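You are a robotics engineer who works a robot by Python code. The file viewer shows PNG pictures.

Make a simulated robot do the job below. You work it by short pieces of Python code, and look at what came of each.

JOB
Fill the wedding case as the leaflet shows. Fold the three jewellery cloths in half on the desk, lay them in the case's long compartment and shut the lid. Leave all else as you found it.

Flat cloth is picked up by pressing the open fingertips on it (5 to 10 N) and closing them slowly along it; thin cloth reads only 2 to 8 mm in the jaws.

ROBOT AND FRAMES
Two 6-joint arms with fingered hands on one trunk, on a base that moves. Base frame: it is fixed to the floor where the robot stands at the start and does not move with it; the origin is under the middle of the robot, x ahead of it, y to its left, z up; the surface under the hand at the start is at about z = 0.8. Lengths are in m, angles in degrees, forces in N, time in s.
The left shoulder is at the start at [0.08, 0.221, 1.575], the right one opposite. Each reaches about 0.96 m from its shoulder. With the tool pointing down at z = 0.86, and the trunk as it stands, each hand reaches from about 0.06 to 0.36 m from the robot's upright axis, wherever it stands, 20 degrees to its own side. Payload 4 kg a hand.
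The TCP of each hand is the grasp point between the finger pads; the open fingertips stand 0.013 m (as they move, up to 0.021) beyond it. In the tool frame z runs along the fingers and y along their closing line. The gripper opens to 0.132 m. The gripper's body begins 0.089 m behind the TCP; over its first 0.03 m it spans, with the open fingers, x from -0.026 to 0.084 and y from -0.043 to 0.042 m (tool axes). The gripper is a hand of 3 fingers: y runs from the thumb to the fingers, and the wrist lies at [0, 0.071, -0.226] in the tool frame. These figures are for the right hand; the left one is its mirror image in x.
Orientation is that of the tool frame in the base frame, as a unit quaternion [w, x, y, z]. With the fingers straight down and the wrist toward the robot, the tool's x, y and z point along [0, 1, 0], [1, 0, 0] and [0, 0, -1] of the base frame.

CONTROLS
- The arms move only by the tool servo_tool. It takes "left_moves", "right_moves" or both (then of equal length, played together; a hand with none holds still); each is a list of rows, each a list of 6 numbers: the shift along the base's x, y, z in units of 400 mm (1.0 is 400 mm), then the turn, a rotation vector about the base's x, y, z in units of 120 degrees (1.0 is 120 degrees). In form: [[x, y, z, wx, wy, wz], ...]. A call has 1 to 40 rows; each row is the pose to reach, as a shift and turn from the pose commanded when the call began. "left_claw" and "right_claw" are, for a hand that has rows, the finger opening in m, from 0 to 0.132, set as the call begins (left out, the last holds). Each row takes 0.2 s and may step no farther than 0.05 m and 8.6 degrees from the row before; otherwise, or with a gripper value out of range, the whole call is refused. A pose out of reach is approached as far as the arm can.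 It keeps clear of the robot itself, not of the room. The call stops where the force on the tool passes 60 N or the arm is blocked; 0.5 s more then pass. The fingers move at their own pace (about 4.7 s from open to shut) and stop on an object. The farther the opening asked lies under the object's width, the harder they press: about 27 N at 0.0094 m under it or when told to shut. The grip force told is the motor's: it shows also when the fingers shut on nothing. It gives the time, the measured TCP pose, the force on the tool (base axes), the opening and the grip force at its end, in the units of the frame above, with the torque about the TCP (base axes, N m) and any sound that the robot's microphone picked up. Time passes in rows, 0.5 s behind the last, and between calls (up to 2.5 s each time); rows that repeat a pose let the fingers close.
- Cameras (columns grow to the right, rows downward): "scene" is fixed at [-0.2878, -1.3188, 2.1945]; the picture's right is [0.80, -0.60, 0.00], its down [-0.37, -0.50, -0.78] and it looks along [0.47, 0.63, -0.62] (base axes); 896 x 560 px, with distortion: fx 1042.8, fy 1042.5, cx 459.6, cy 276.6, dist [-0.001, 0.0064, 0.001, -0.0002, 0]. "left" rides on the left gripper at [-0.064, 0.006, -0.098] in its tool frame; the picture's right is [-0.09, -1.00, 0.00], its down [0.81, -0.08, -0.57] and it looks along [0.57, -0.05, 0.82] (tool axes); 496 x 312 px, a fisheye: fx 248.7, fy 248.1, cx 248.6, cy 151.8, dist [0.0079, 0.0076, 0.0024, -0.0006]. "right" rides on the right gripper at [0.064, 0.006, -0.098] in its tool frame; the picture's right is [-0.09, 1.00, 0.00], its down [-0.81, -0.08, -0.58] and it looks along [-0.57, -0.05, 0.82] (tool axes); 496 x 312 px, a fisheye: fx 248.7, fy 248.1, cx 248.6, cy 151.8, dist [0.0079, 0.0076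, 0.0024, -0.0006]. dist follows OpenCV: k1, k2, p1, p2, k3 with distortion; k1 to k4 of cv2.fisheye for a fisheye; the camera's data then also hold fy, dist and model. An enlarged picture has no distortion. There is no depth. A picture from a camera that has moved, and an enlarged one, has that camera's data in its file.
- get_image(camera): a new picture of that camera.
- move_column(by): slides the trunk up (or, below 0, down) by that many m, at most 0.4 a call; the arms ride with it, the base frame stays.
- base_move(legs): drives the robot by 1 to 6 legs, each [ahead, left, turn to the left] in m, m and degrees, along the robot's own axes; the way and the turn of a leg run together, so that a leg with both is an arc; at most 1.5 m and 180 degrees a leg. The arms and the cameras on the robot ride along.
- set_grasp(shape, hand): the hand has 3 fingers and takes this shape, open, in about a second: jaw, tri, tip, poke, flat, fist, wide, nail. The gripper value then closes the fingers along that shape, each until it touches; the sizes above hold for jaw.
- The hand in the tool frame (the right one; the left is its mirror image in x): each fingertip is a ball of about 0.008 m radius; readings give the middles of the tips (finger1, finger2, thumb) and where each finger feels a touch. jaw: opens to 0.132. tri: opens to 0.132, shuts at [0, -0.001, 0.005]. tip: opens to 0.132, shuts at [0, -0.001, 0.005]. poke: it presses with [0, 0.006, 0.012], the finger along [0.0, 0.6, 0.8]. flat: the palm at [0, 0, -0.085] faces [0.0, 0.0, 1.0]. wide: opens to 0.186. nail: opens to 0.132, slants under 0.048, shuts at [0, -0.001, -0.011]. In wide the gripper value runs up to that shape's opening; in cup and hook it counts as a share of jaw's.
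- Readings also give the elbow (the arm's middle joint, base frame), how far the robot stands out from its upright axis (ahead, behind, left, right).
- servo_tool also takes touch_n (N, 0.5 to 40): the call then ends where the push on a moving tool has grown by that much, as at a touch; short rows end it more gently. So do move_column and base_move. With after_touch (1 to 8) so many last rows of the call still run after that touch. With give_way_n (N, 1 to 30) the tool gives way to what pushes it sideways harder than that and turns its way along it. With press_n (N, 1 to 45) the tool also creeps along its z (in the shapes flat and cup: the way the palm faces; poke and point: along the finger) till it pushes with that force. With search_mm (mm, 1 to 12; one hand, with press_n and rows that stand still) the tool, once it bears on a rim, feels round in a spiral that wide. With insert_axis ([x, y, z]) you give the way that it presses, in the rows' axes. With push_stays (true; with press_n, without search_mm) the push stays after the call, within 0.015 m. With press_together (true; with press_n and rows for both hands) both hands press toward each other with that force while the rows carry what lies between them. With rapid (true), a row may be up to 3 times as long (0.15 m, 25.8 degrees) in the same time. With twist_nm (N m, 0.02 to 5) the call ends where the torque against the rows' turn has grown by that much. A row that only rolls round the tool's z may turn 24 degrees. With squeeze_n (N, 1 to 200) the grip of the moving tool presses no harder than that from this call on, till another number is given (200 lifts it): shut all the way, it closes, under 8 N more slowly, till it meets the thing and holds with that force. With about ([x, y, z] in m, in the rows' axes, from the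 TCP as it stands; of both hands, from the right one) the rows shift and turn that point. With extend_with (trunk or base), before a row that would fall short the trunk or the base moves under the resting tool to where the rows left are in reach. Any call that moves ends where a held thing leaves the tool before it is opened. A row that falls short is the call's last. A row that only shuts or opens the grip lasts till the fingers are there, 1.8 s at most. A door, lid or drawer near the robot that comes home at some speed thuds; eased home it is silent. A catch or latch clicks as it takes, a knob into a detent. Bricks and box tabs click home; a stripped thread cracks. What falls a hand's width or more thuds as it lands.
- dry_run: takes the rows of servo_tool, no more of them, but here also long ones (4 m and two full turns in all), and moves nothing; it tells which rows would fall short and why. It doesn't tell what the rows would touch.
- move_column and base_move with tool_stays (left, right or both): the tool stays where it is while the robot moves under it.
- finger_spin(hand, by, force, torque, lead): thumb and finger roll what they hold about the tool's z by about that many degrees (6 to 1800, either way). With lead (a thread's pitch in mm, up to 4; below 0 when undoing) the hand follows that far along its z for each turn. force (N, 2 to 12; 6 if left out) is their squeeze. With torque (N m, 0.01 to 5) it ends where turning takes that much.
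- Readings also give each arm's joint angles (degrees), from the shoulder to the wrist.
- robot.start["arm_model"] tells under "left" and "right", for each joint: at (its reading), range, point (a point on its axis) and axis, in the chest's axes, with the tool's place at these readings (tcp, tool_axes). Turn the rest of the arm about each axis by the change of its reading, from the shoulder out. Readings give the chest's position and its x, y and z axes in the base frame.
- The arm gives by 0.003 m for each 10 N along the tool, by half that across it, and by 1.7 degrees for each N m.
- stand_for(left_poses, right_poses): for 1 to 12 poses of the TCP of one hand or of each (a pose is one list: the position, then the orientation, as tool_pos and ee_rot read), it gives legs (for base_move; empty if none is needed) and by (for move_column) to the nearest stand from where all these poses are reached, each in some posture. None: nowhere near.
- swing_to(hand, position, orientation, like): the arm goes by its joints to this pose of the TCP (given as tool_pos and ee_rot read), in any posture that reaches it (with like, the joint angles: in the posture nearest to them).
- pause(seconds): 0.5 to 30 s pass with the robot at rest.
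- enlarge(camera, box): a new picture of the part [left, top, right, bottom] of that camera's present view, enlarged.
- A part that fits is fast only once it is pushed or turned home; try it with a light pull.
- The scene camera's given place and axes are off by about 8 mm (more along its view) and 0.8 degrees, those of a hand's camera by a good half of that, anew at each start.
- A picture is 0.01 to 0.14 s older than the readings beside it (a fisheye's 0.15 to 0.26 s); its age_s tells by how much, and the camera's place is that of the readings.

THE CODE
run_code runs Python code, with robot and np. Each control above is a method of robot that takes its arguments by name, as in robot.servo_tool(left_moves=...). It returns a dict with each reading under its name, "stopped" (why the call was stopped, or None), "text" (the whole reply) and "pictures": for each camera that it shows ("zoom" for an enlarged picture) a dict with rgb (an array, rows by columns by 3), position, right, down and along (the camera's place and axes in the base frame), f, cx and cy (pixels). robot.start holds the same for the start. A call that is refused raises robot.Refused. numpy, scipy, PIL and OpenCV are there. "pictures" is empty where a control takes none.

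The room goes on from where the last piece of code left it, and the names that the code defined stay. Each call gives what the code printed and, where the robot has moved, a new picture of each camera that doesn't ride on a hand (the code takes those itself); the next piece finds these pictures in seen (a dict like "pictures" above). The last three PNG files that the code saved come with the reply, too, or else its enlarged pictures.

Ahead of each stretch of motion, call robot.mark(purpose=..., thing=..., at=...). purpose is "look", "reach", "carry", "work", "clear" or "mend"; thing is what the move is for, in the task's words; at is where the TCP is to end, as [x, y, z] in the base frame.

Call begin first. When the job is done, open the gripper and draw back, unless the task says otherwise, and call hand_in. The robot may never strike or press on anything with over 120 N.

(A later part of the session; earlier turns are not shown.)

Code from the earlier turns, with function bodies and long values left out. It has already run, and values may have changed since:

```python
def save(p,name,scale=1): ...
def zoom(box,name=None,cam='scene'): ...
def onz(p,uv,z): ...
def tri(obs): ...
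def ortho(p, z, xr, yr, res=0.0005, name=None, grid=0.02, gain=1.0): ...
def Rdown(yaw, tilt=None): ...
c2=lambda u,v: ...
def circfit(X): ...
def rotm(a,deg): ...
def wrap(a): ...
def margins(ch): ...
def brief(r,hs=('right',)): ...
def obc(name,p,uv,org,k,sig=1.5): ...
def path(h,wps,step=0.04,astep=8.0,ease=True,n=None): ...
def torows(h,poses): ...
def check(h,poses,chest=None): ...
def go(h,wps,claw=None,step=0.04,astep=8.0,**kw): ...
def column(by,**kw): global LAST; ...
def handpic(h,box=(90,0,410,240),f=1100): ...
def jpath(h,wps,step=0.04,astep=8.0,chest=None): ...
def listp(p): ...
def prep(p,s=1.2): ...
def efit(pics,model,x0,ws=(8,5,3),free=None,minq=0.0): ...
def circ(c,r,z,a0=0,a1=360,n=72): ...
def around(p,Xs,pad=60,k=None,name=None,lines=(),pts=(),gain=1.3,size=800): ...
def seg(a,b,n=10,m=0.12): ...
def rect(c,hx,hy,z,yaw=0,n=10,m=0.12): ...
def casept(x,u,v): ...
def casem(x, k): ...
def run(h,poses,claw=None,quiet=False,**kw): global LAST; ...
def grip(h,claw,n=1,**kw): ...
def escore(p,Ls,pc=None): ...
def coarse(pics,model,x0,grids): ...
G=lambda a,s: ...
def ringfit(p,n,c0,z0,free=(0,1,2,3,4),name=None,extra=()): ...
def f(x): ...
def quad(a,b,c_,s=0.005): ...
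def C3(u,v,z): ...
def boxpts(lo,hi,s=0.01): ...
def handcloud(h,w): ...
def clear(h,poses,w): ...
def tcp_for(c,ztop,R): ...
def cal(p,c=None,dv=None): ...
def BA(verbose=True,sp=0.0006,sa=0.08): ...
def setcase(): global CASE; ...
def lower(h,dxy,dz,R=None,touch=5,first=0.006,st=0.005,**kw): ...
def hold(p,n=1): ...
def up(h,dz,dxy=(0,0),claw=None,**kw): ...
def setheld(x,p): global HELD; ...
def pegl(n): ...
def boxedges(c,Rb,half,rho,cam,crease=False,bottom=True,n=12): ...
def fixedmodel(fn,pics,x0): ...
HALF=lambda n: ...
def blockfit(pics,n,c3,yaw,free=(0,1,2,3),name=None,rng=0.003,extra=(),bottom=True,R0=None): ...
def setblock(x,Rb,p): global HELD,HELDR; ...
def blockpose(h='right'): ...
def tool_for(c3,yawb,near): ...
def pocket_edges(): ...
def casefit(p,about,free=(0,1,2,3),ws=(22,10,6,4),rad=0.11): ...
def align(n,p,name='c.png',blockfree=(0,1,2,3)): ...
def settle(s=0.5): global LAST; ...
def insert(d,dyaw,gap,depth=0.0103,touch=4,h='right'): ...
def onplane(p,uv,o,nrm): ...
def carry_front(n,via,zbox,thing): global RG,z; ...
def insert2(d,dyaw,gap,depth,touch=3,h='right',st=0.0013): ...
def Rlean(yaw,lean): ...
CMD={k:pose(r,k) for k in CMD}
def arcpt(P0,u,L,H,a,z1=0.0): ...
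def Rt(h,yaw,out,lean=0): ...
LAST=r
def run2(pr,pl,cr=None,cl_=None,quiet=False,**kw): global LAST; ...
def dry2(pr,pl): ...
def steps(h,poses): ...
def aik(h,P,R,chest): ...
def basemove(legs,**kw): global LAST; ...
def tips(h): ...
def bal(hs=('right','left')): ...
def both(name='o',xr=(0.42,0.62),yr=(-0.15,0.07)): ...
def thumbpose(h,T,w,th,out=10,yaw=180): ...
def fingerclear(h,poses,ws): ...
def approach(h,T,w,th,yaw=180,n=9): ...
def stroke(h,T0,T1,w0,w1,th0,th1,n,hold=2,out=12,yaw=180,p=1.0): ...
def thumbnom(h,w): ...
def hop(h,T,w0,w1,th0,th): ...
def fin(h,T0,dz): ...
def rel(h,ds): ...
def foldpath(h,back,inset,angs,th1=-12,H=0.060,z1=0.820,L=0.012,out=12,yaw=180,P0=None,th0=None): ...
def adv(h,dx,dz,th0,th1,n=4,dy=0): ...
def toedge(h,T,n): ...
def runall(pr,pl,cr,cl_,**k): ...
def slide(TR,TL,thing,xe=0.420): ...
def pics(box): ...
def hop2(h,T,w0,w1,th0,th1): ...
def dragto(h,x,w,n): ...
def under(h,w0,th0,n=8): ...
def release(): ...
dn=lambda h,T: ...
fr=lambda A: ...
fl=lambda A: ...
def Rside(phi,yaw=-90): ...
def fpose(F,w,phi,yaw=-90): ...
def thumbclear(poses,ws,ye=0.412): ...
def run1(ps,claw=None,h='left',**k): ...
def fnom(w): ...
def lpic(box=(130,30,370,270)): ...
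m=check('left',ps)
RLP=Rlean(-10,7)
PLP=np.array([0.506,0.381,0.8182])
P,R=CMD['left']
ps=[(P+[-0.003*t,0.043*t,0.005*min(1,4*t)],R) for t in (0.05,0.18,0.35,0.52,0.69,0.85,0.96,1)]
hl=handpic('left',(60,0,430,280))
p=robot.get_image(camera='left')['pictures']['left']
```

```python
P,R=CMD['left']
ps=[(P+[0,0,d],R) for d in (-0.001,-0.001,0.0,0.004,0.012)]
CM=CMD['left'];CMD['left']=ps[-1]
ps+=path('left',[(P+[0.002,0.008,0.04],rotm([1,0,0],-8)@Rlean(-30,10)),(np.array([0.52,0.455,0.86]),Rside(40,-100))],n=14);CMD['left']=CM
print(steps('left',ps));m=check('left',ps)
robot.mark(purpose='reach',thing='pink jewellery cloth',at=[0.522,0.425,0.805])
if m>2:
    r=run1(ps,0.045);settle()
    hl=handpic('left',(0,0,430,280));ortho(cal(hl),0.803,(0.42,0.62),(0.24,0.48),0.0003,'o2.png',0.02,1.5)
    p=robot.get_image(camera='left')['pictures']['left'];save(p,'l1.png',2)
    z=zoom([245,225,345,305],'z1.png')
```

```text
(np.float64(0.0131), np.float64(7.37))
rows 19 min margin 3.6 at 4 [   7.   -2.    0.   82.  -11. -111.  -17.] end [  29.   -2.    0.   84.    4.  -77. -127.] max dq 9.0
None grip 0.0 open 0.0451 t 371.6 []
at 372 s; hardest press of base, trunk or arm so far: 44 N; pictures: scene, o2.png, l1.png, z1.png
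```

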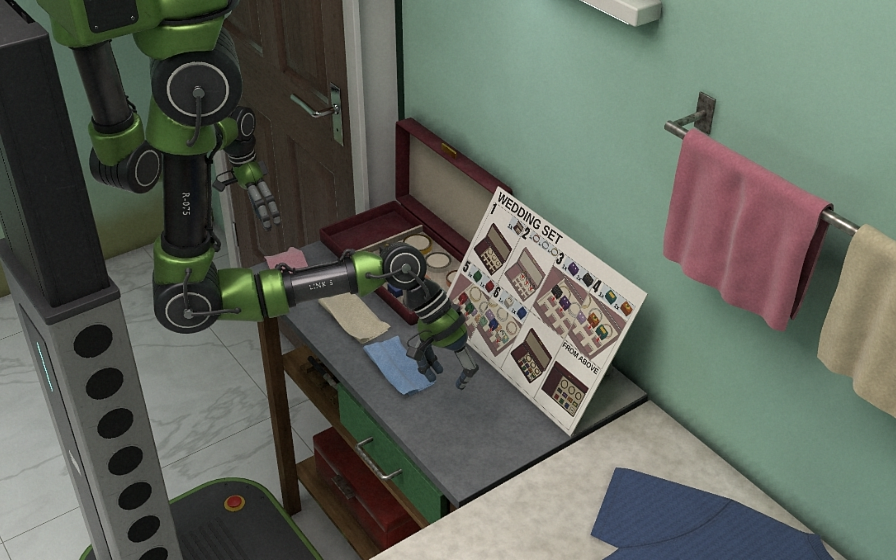

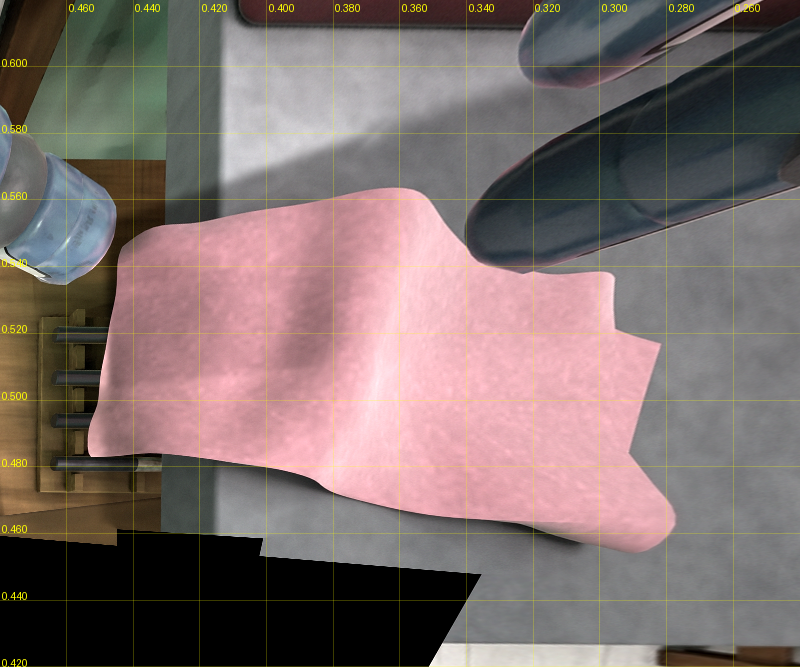

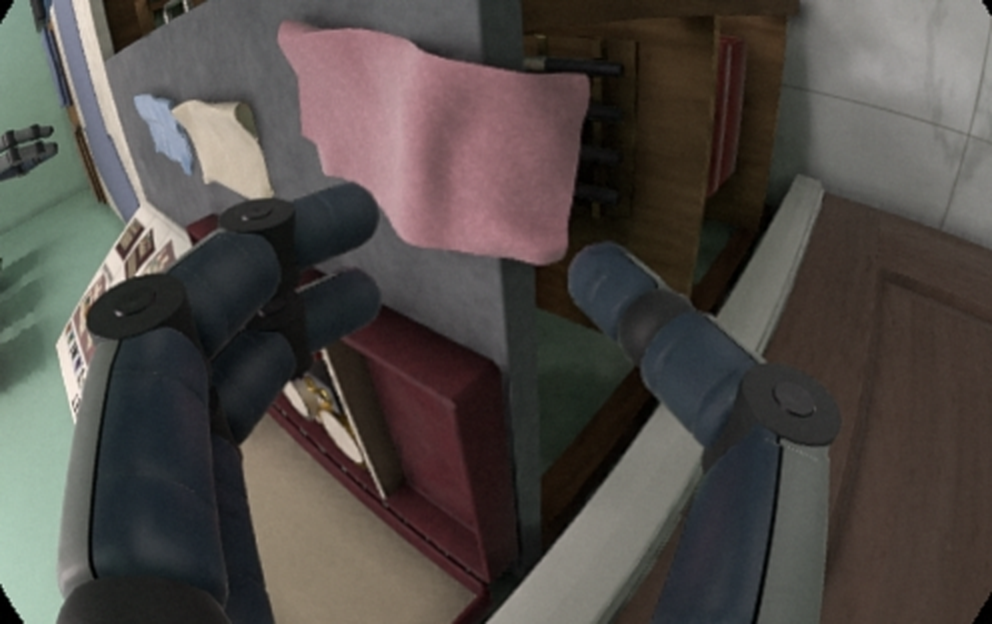

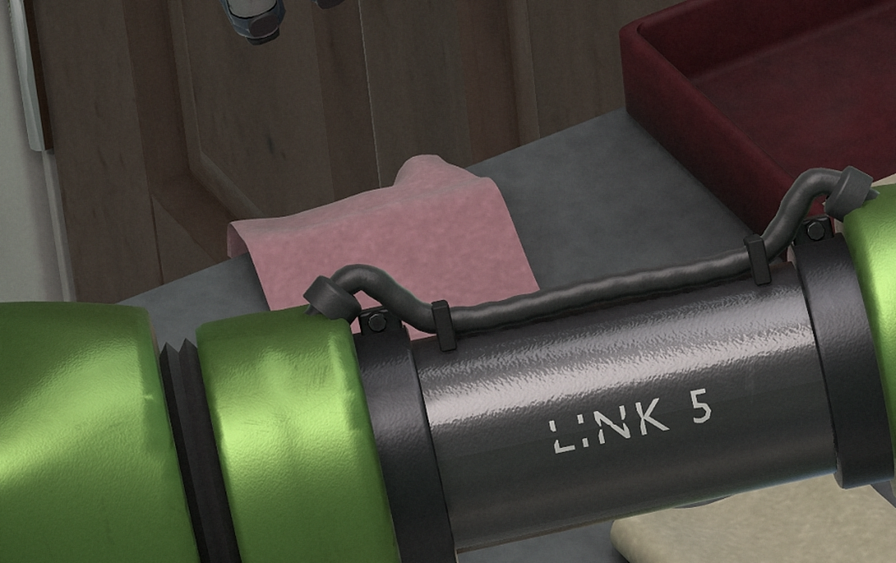

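```python
def Redge(phi,az=0): return rotm([0,0,1],az)@Rside(phi,-90)
def tippose(M,R): return (np.array(M)-R@np.array([0,0,.0045]),R)
RE=Redge(55,-9);ME=np.array([0.515,0.428,0.799])
ps=path('left',[tippose(ME+[0.004,0.030,0.025],Redge(50,-9)),tippose(ME+[0.004,0.026,-0.001],RE)],n=6)
print(steps('left',ps));m=check('left',ps)
if m>2:
    r=run1(ps,0.05);settle();print(tips('left'))
    hl=handpic('left',(60,0,430,280));ortho(cal(hl),0.80,(0.42,0.62),(0.24,0.48),0.0003,'o2.png',0.02,1.5)
    z=zoom([130,20,370,220],'z1.png','left')
```

```text
(np.float64(0.0144), np.float64(3.66))
rows 6 min margin 23.4 at 5 [  33.   15.    0.   45.   12.  -71. -137.] end [  33.   15.    0.   45.   12.  -71. -137.] max dq 8.0
None grip 0.1 open 0.0495 t 373.9 []
[[0.50387039 0.43664968 0.82510453]
 [0.52819815 0.43300195 0.82459046]
 [0.52257695 0.47415173 0.77174949]]
at 374 s; hardest press of base, trunk or arm so far: 44 N; pictures: scene, o2.png, z1.png
```

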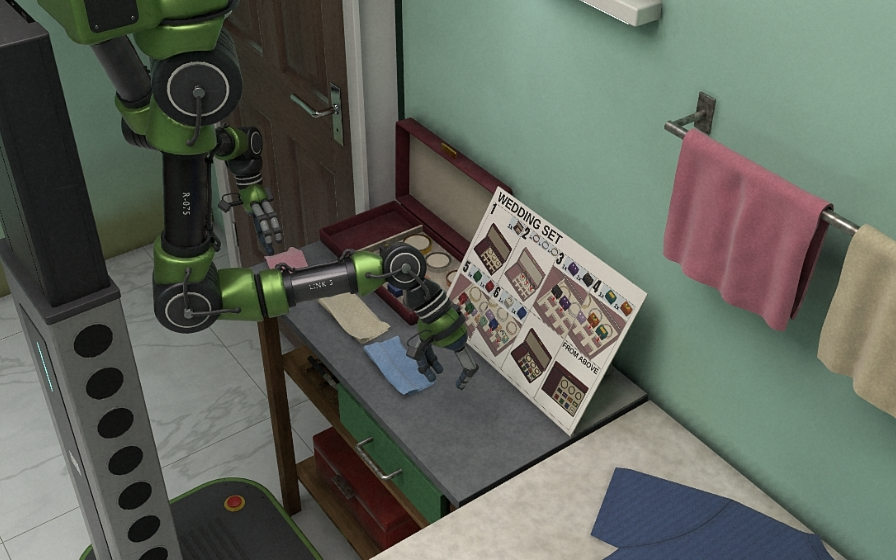

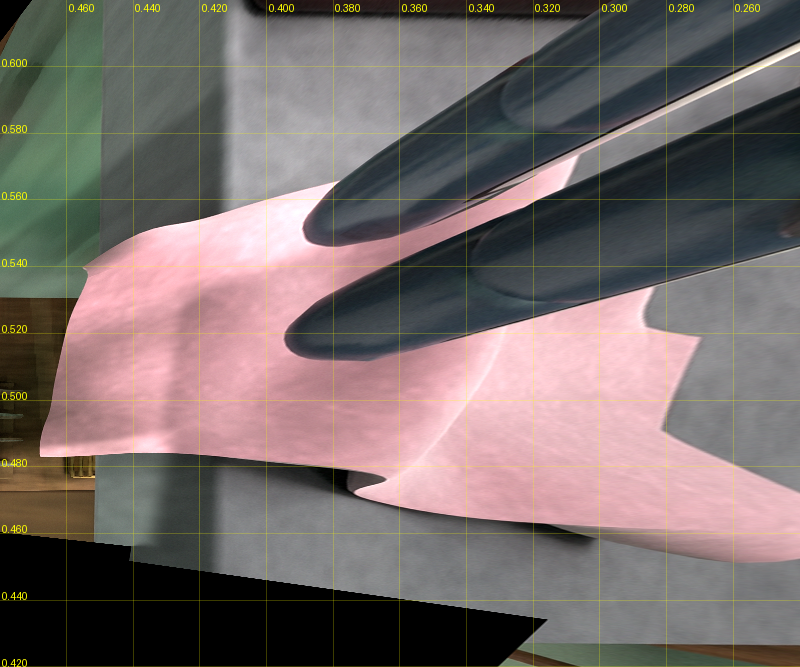

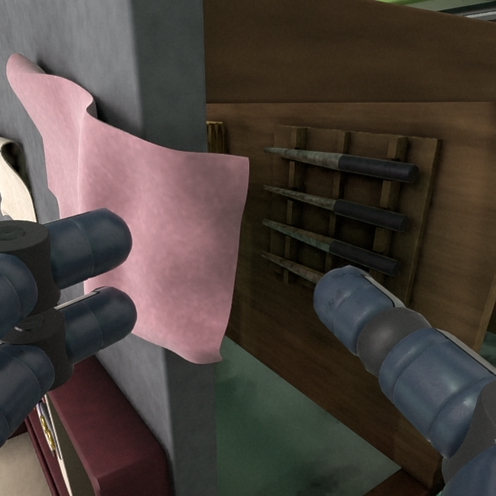

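```python
def tpose(T,w,R): return (np.array(T)-R@np.array([0,-(w/2+.009),.004]),R)
def fing(ps,ws): return np.round([P+R@np.array([0,w/2+.008,.005]) for (P,R),w in zip(ps,ws)],3)[:,1:].tolist()
def endpinch(x,R,w=0.05,zlow=0.762,ye=0.412):
    T0=thumbnom('left',w)
    A=path('left',[tpose((T0[0]-0.001,T0[1]-0.016,zlow),w,R),tpose((x+0.001,ye+0.014,zlow),w,R)],n=5)
    n=int(round(w/0.0056));ws=list(np.clip(w-0.0056*np.arange(0,n+3),0,None))
    B=[tpose((x+0.001,ye+0.014+0.001*min(1,i/n),zlow+(0.806-zlow)*min(1,(i+0.5)/n)**0.75),wi,R) for i,wi in enumerate(ws)]
    return A,B,ws
A,B,ws=endpinch(0.518,RE)
print(fing(A,[0.05]*5),fing(B,ws));m=check('left',A+B)
if m>2:
    r=run1(A);bal(('left',))
    z=zoom([130,20,370,220],'z1.png','left')
```

```text
[[0.428, 0.82], [0.416, 0.816], [0.404, 0.816], [0.393, 0.816], [0.387, 0.816]] [[0.387, 0.821], [0.391, 0.823], [0.394, 0.824], [0.397, 0.824], [0.4, 0.824], [0.404, 0.824], [0.407, 0.823], [0.41, 0.823], [0.414, 0.822], [0.417, 0.819], [0.417, 0.819], [0.417, 0.819]]
rows 17 min margin 22.3 at 0 [  32.   15.    0.   44.   12.  -71. -137.] end [  29.   10.    0.   56.   12.  -76. -132.] max dq 2.0
None grip 0.0 open 0.0495 t 375.9 []
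left F [-1.2 -0.3 -1.6] cop rel TCP mm [ 178. -245.] tips rel [[-15.9, -20.9, 15.9], [8.5, -24.5, 15.6], [3.4, 16.7, -37.2]] open 0.0495
[]
at 376 s; hardest press of base, trunk or arm so far: 44 N; pictures: scene, z1.png
```

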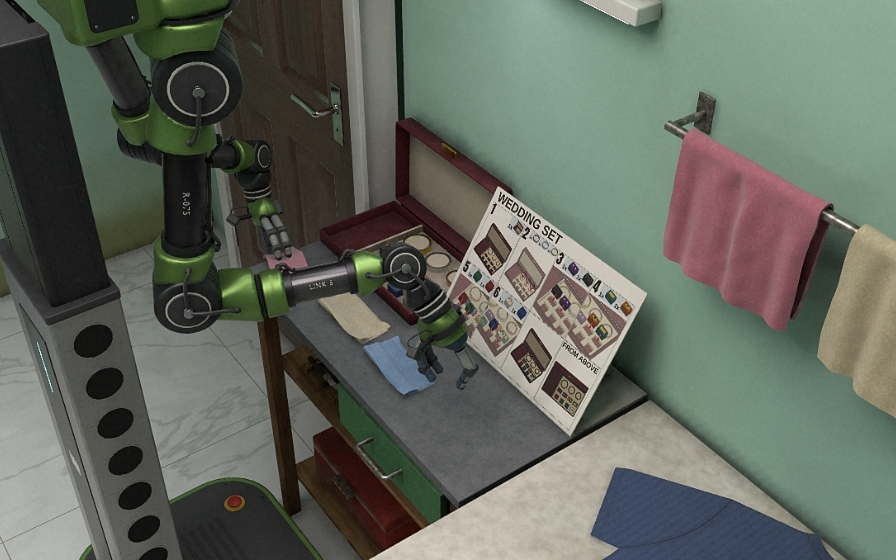

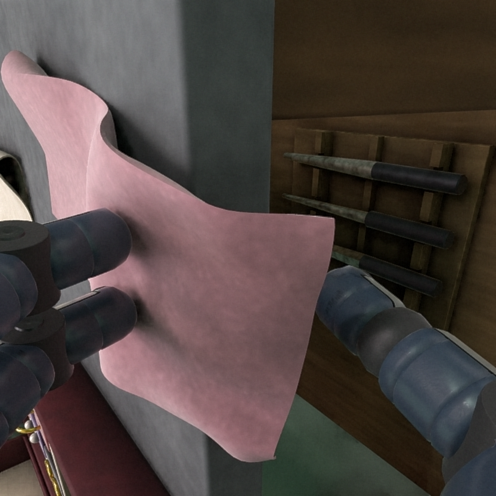

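```python
r=run1(B,0.0,squeeze_n=7);bal(('left',))
lpic((130,20,370,230));z=zoom([245,225,325,285],'z1.png')
```

```text
None grip 6.8 open 0.0 t 378.7 []
left F [-1.5 -1.4 -1.9] cop rel TCP mm [385. -58.] tips rel [[-13.2, -6.6, 16.3], [10.7, -10.0, 17.3], [-0.1, -1.1, 7.9]] open 0.0
[]
at 379 s; hardest press of base, trunk or arm so far: 44 N; pictures: scene, l1.png, z1.png
```

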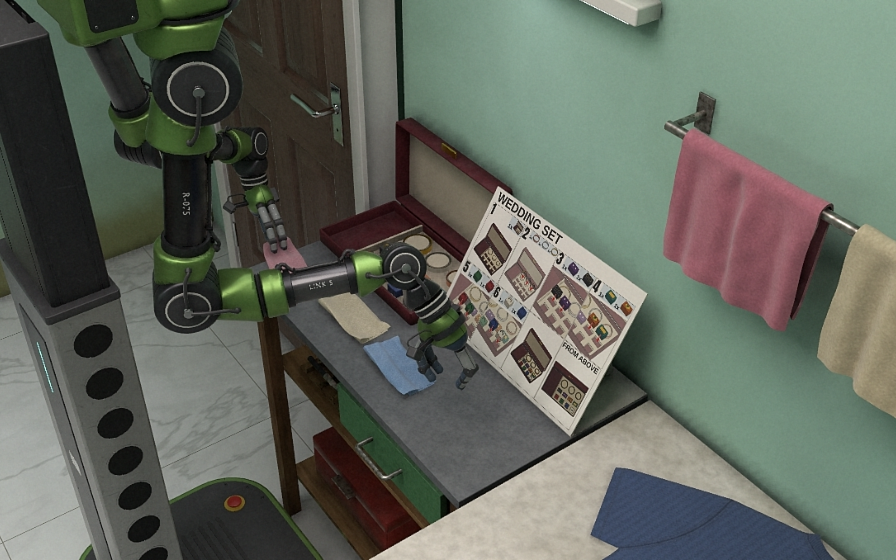

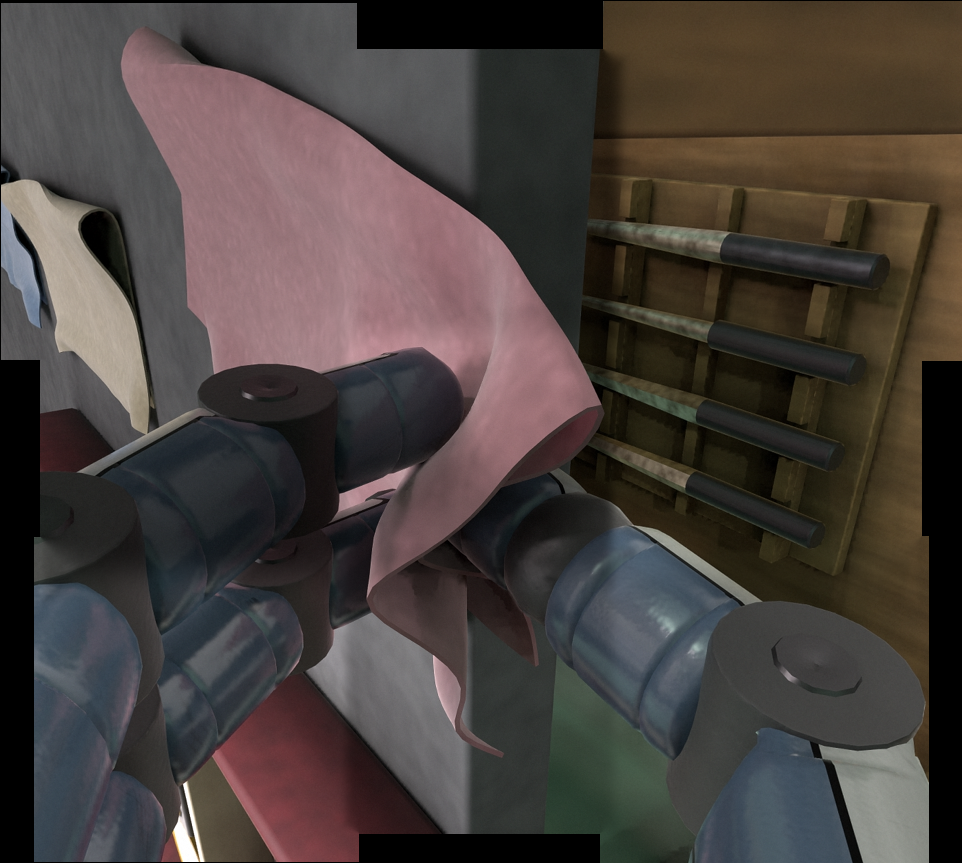

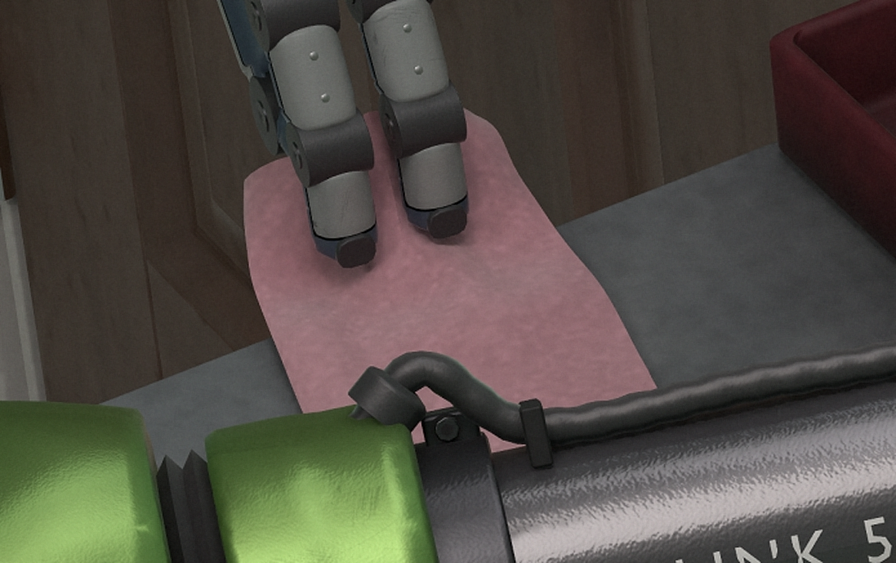

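```python
def Rcar(yaw,phi,lean): return rotm([0,1,0],-lean)@rotm([1,0,0],-phi)@Rdown(yaw)
def carry(P0=None):
    P=CMD['left'][0]
    W=[(P+[0.002,-0.010,0.05],Redge(48,-7)),(np.array([P[0]+0.012,0.385,0.935]),Rcar(-88,32,12)),(np.array([0.57,0.355,0.99]),Rcar(-58,16,27)),(np.array([0.65,0.345,1.0]),Rcar(-22,5,33)),(np.array([0.715,0.343,0.995]),Rcar(0,0,33))]
    return path('left',W,step=0.03,astep=7)
ps=carry();print(steps('left',ps));m=check('left',ps);clear('left',ps,0.02)
d=robot.dry_run(left_moves=torows('left',ps));print(d['text'][:200])
robot.mark(purpose='carry',thing='pink jewellery cloth',at=[0.665,0.343,0.84])
if m>2 and 'every row' in d['text']:
    r=run1(ps);settle(0.8)
    p=robot.get_image(camera='left')['pictures']['left'];save(p,'l1.png',2)
    z=zoom([280,120,440,260],'z1.png');z['cam']='scene'
```

```text
(np.float64(0.0307), np.float64(7.4))
rows 18 min margin 3.2 at 14 [  -5.    4.    0.  102.   -8. -112.  -13.] end [  -4.   12.    0.   91.    1. -110.    4.] max dq 13.0
clearance mm {}
every row is in reach
left fingertips at the last pose, as now bent (base frame): [[0.723, 0.33, 0.992], [0.723, 0.354, 0.993], [0.713, 0.342, 0.987]]
None grip 7.3 open 0.0 t 382.8 []
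at 386 s; hardest press of base, trunk or arm so far: 44 N; pictures: scene, l1.png, z1.png
```

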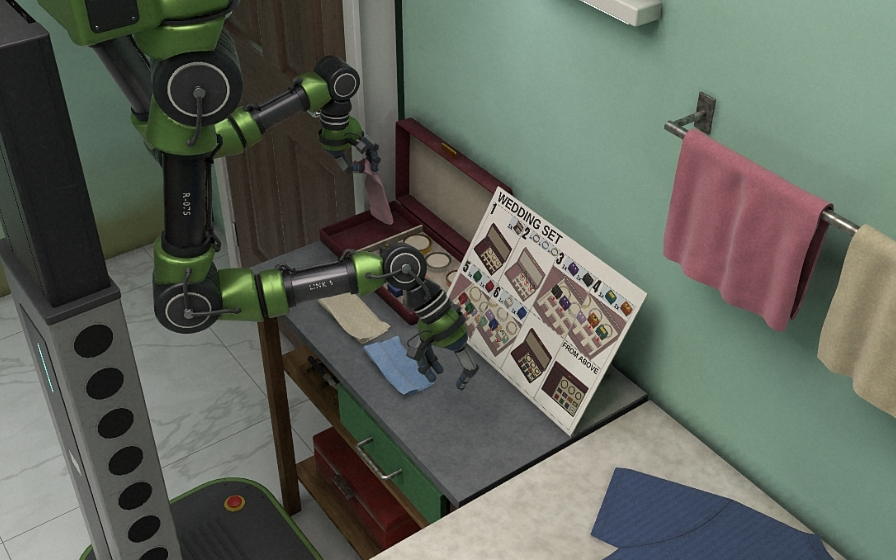

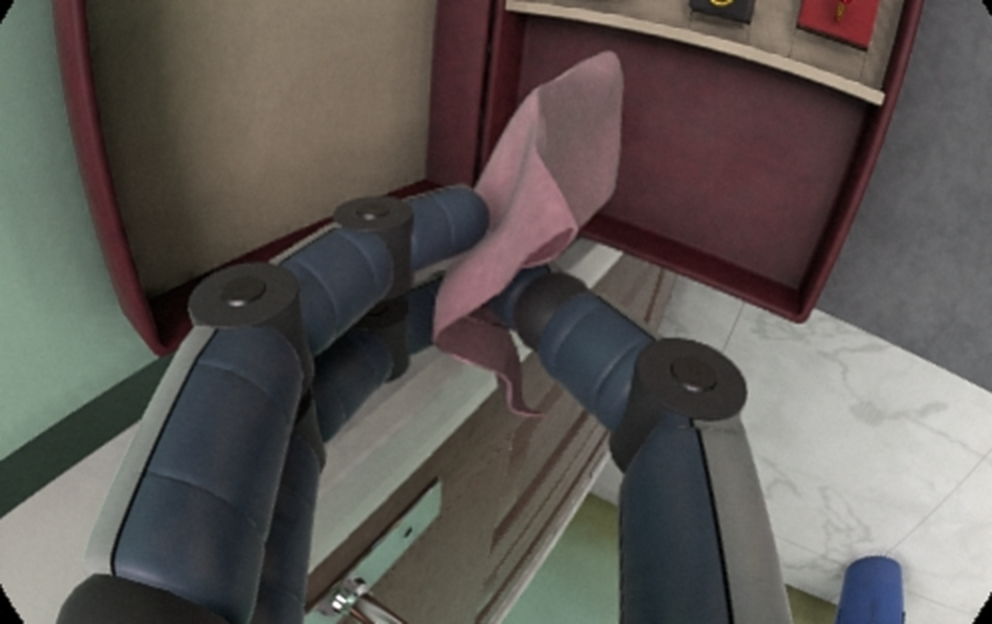

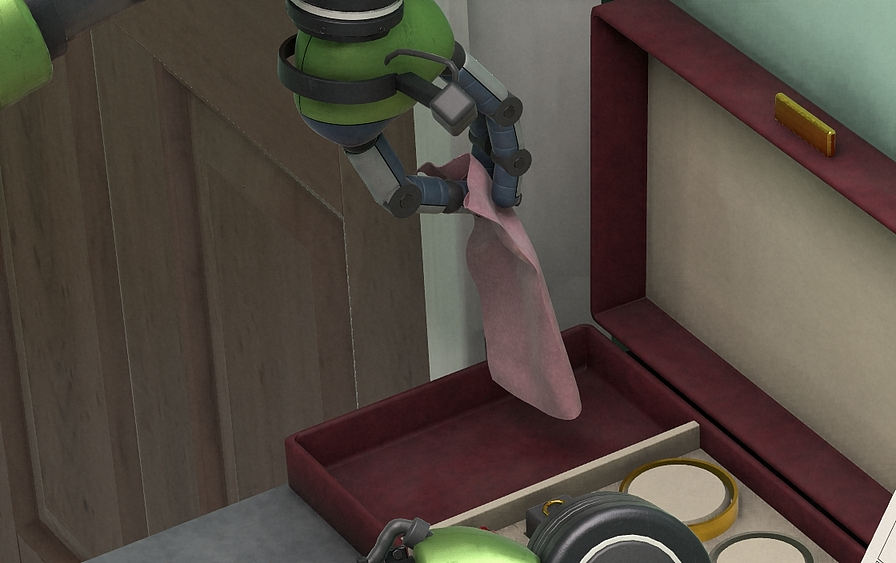

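```python
zs=zoom([340,150,420,235],'z1.png');zs['cam']='scene'
hl=handpic('left',(200,0,340,140));save(hl,'l1.png',1)
```

```text
at 391 s; hardest press of base, trunk or arm so far: 44 N; pictures: z1.png, l1.png
```

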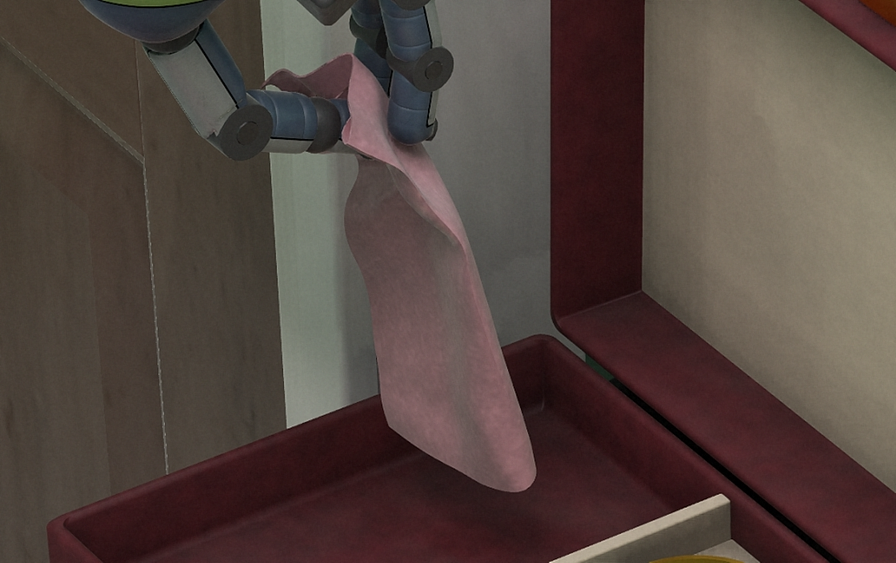

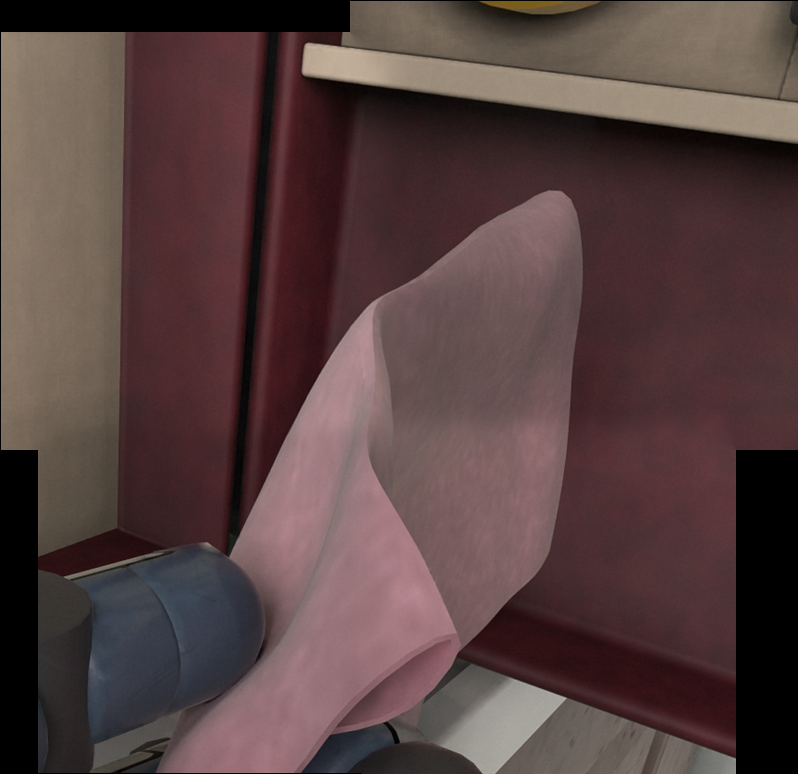

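```python
cs=cal(zs);ch_=cal(hl)
print('spine',tri([(cs,(520,490)),(ch_,(555,192))]))
print('free',tri([(cs,(388,426)),(ch_,(550,552))]))
print('kink',tri([(cs,(463,243)),(ch_,(374,303))]))
print(CMD['left'][0])
for nm,uv in (('div back top',(724,495)),('back left rim outer',(545,336)),('front left rim',(52,522))):
    print(nm,onz(cs,uv,0.831 if 'div' in nm else 0.835))
for nm,uv in (('div top',(306,62)),('div top2',(790,122))): print(nm,onz(ch_,uv,0.831))
```

```text
spine (array([0.7412548 , 0.30032868, 0.85492513]), [np.float64(0.001654688440442552), np.float64(0.0016546884404425833)])
free (array([0.72978252, 0.36676441, 0.84828959]), [np.float64(0.0004117816792435788), np.float64(0.0004117816792433931)])
kink (array([0.72410812, 0.30438064, 0.95749343]), [np.float64(7.368650407709235e-05), np.float64(7.368650407695357e-05)])
[0.7151 0.3428 0.9944]
div back top [[0.81224887 0.28512319 0.831     ]]
back left rim outer [[0.81445547 0.3976201  0.835     ]]
front left rim [[0.6163872  0.40306603 0.835     ]]
div top [[0.81233492 0.28512777 0.831     ]]
div top2 [[0.71101265 0.28569044 0.831     ]]
at 391 s; hardest press of base, trunk or arm so far: 44 N; pictures: none, as the robot has not moved
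```

```python
def laypath(y,zf=0.806,L=0.143,xt=0.797,off=0.020,y1=None,yaw=0):
    y1=y if y1 is None else y1
    K=[(xt-off-0.006,L+0.018,33),(xt-off,L+0.001,33),(xt-0.040,L-0.010,33),(xt-0.063,0.118/0.143*L,32),(xt-0.085,0.100/0.143*L,31),(xt-0.103,0.080/0.143*L,29),(xt-L+0.024,0.060,27),(xt-L+0.014,0.046,26),(xt-L+0.008,0.037,25)]
    o=[]
    for i,(x,h,le) in enumerate(K): o.append((np.array([x,y+(y1-y)*i/8,max(zf+h+0.003,0.844)]),Rcar(yaw,0,le)))
    P=CMD['left'][0];pre=[(P+(o[0][0]-P)*t,o[0][1]) for t in (0.25,0.65)]
    return pre+o[:2]+[((o[1][0]+o[2][0])/2,o[1][1])]+o[2:]
ps=laypath(0.347,y1=0.343);print(steps('left',ps));m=check('left',ps);clear('left',ps,0.0)
if m>2:
    r=run1(ps);settle();bal(('left',))
    hl=handpic('left',(60,0,430,280));save(hl,'l1.png',1)
    p=robot.get_image(camera='left')['pictures']['left'];save(p,'l1.png',2)
    z=zoom([300,170,420,260],'z1.png');z['cam']='scene'
```

```text
(np.float64(0.0284), np.float64(2.0))
rows 12 min margin 6.5 at 0 [  -3.   14.    0.   87.    0. -109.    3.] end [ -4.  11.   0.  69.   1. -95.   4.] max dq 6.0
clearance mm {}
None grip 6.5 open 0.0 t 397.2 []
left F [ 0.1  0.  -0.6] cop rel TCP mm [ 31. -80.] tips rel [[7.6, -12.0, 42.5], [7.4, 13.5, 42.8], [-3.0, 0.1, 39.0]] open 0.0
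[]
at 398 s; hardest press of base, trunk or arm so far: 44 N; pictures: scene, l1.png, z1.png
```

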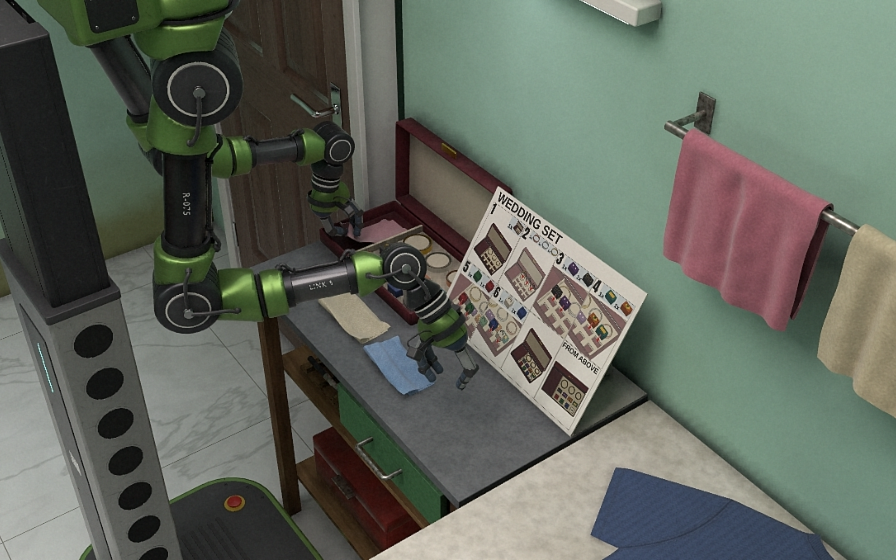

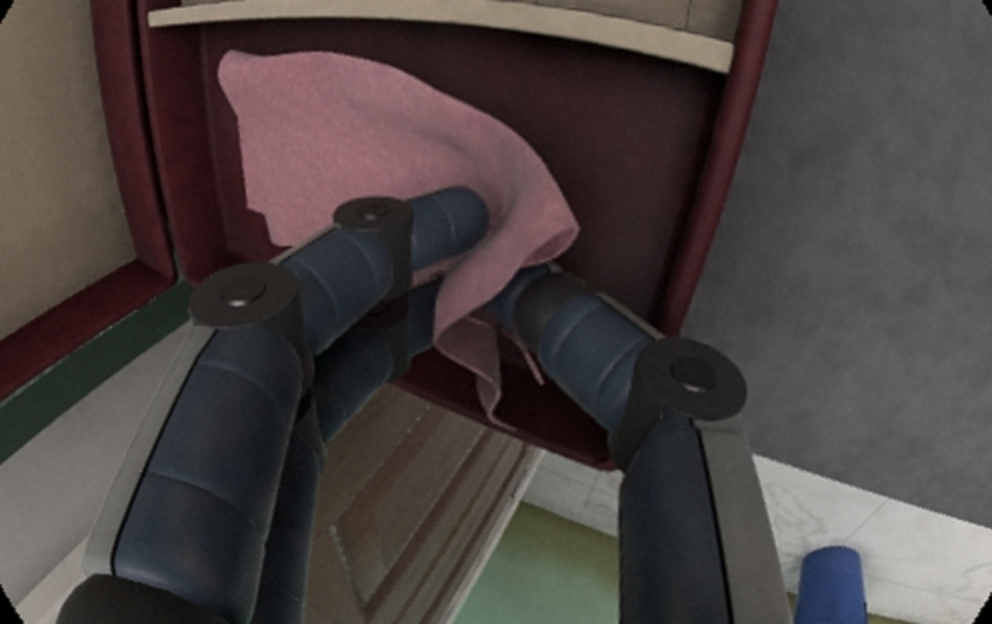

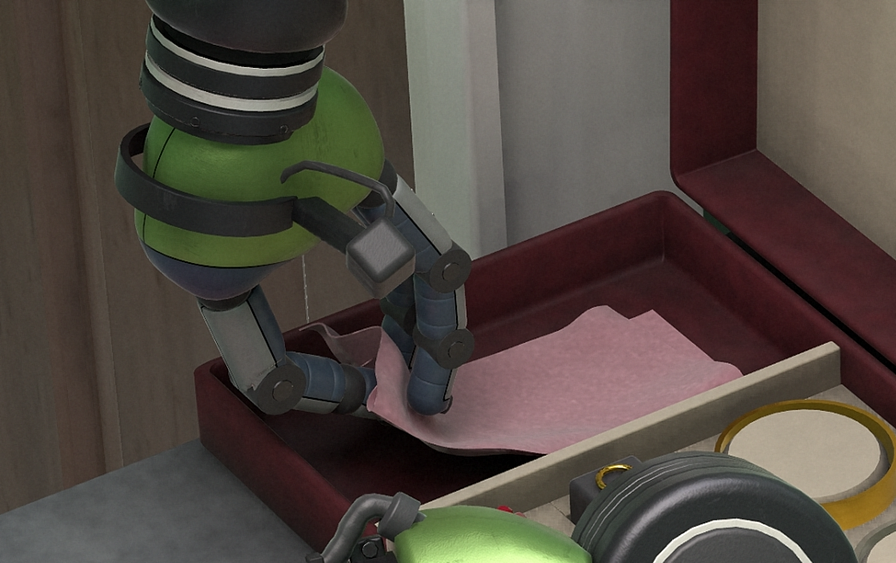

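```python
def letgo(w=0.03):
    P,R=CMD['left'];T0=thumbnom('left',0.0)
    K=[(0,0,0),(-0.004,-0.001,0.005),(-0.010,-0.001,0.011),(-0.017,0.0,0.017),(-0.024,0.003,0.023),(-0.031,0.008,0.028),(-0.038,0.016,w),(-0.046,0.030,w),(-0.054,0.048,w),(-0.058,0.060,w)]
    return [tpose(T0+[dx,0,dz],wi,R) for dx,dz,wi in K]
ps=letgo();print(np.round(thumbnom('left',0),4),steps('left',ps));m=check('left',ps)
robot.mark(purpose='clear',thing='pink jewellery cloth',at=[float(v) for v in ps[-1][0]])
if m>2:
    r=run1(ps,0.03,touch_n=None) if False else run1(ps,0.03);settle();bal(('left',))
    hl=handpic('left',(0,0,430,280));ortho(cal(hl),0.808,(0.59,0.84),(0.26,0.43),0.0003,'o2.png',0.02,1.5)
    z=zoom([300,170,420,260],'z1.png');z['cam']='scene'
```

```text
[0.6556 0.3428 0.8391] (np.float64(0.0197), np.float64(0.0))
rows 10 min margin 6.7 at 9 [  -4.    2.    0.   92.    1. -108.    4.] end [  -4.    2.    0.   92.    1. -108.    4.] max dq 5.0
None grip 0.0 open 0.0301 t 400.8 []
left F [ 0.2  0.1 -1.5] cop rel TCP mm [  75. -102.] tips rel [[22.1, -12.7, 117.7], [23.8, 11.8, 117.9], [-20.7, 0.2, 99.1]] open 0.0301
[]
at 401 s; hardest press of base, trunk or arm so far: 44 N; pictures: scene, o2.png, z1.png
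```

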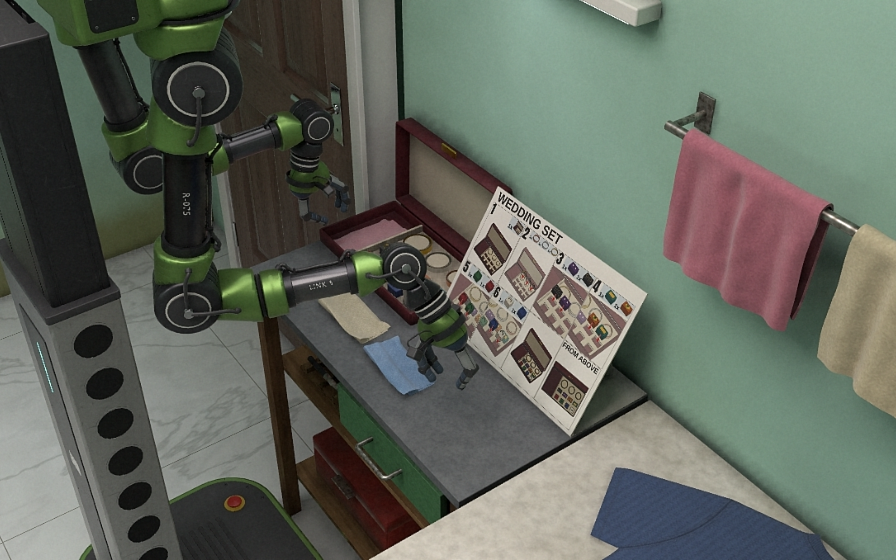

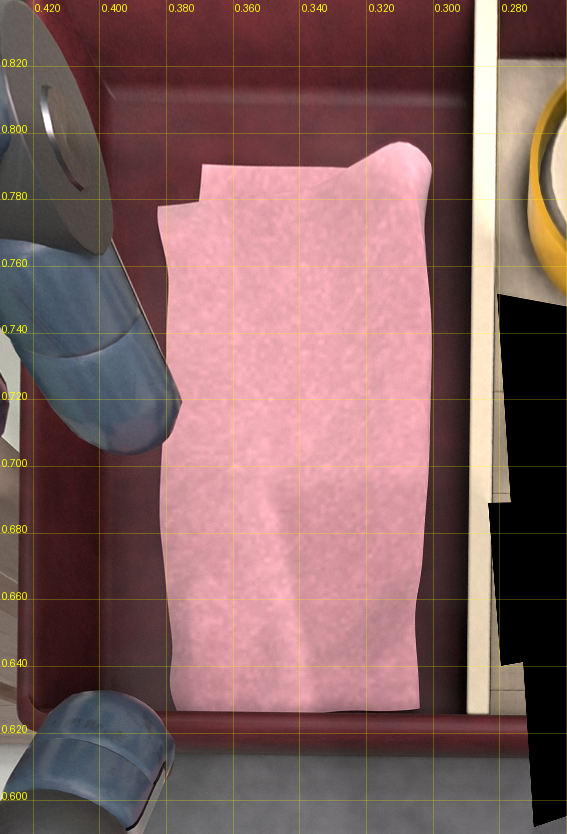

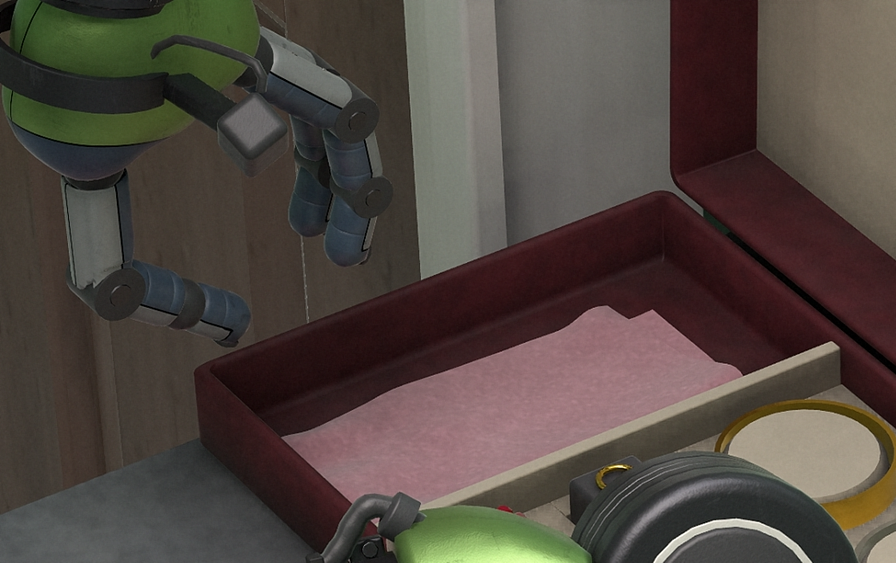

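```python
z=zoom([230,150,500,420],'a.png');z['cam']='scene';print(z['rgb'].shape)
ortho(cal(z),0.803,(0.40,0.86),(-0.2,0.45),res=0.0006,name='b.png',grid=0.05)
print(LAST['text'])
```

```text
(563, 896, 3)
time: 401.3
left_tool_pos: [0.6175, 0.3428, 0.9126]
left_ee_rot: [0.153, 0.691, 0.689, 0.154]
left_contact_force: [0.1, 0.1, -1.3]
left_mean force: [0.0, 0.19, -1.2]
left_torque: [-0.07, -0.06, -0.01]
left_opening: 0.0301
left_grasp_force: 0.1
left_shape: jaw
left_fingertips: [[-0.0126, 0.0222, 0.0047], [0.0119, 0.0238, 0.0053], [0.0001, -0.0245, 0.0034]]
left_joint angles: [-4.7, 1.4, 0.0, 92.2, 1.0, -108.4, 4.5]
left_elbow: [0.241, 0.369, 1.164]
right_tool_pos: [0.4999, -0.2386, 0.9301]
right_ee_rot: [0.043, -0.173, 0.984, -0.007]
right_contact_force: [0.1, -0.6, 0.0]
right_mean force: [-0.19, -0.58, 0.04]
right_torque: [0.1, 0.02, 0.01]
right_opening: 0.035
right_grasp_force: 0.1
right_shape: tip
right_fingertips: [[0.0113, 0.026, 0.0056], [-0.0113, 0.026, 0.0049], [0.0009, -0.0269, 0.0042]]
right_joint angles: [22.0, -15.8, 0.0, 109.9, -30.3, -64.2, -124.0]
right_elbow: [0.135, -0.045, 1.167]
trunk travel left (down, up): [-0.79, 0.05]
robot x, y, heading: [0.1173, 0.1538, 0.5]
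stands out: [0.54, 0.29, 0.3, 0.46]
chest position: [0.1179, 0.1511, 1.538]
chest axes: [[1.0, 0.0043, -0.0014], [-0.0043, 1.0, 0.0002], [0.0014, -0.0002, 1.0]]
hardest press of base, trunk or arm so far: 44 N
at 401 s; hardest press of base, trunk or arm so far: 44 N; pictures: a.png, b.png
```

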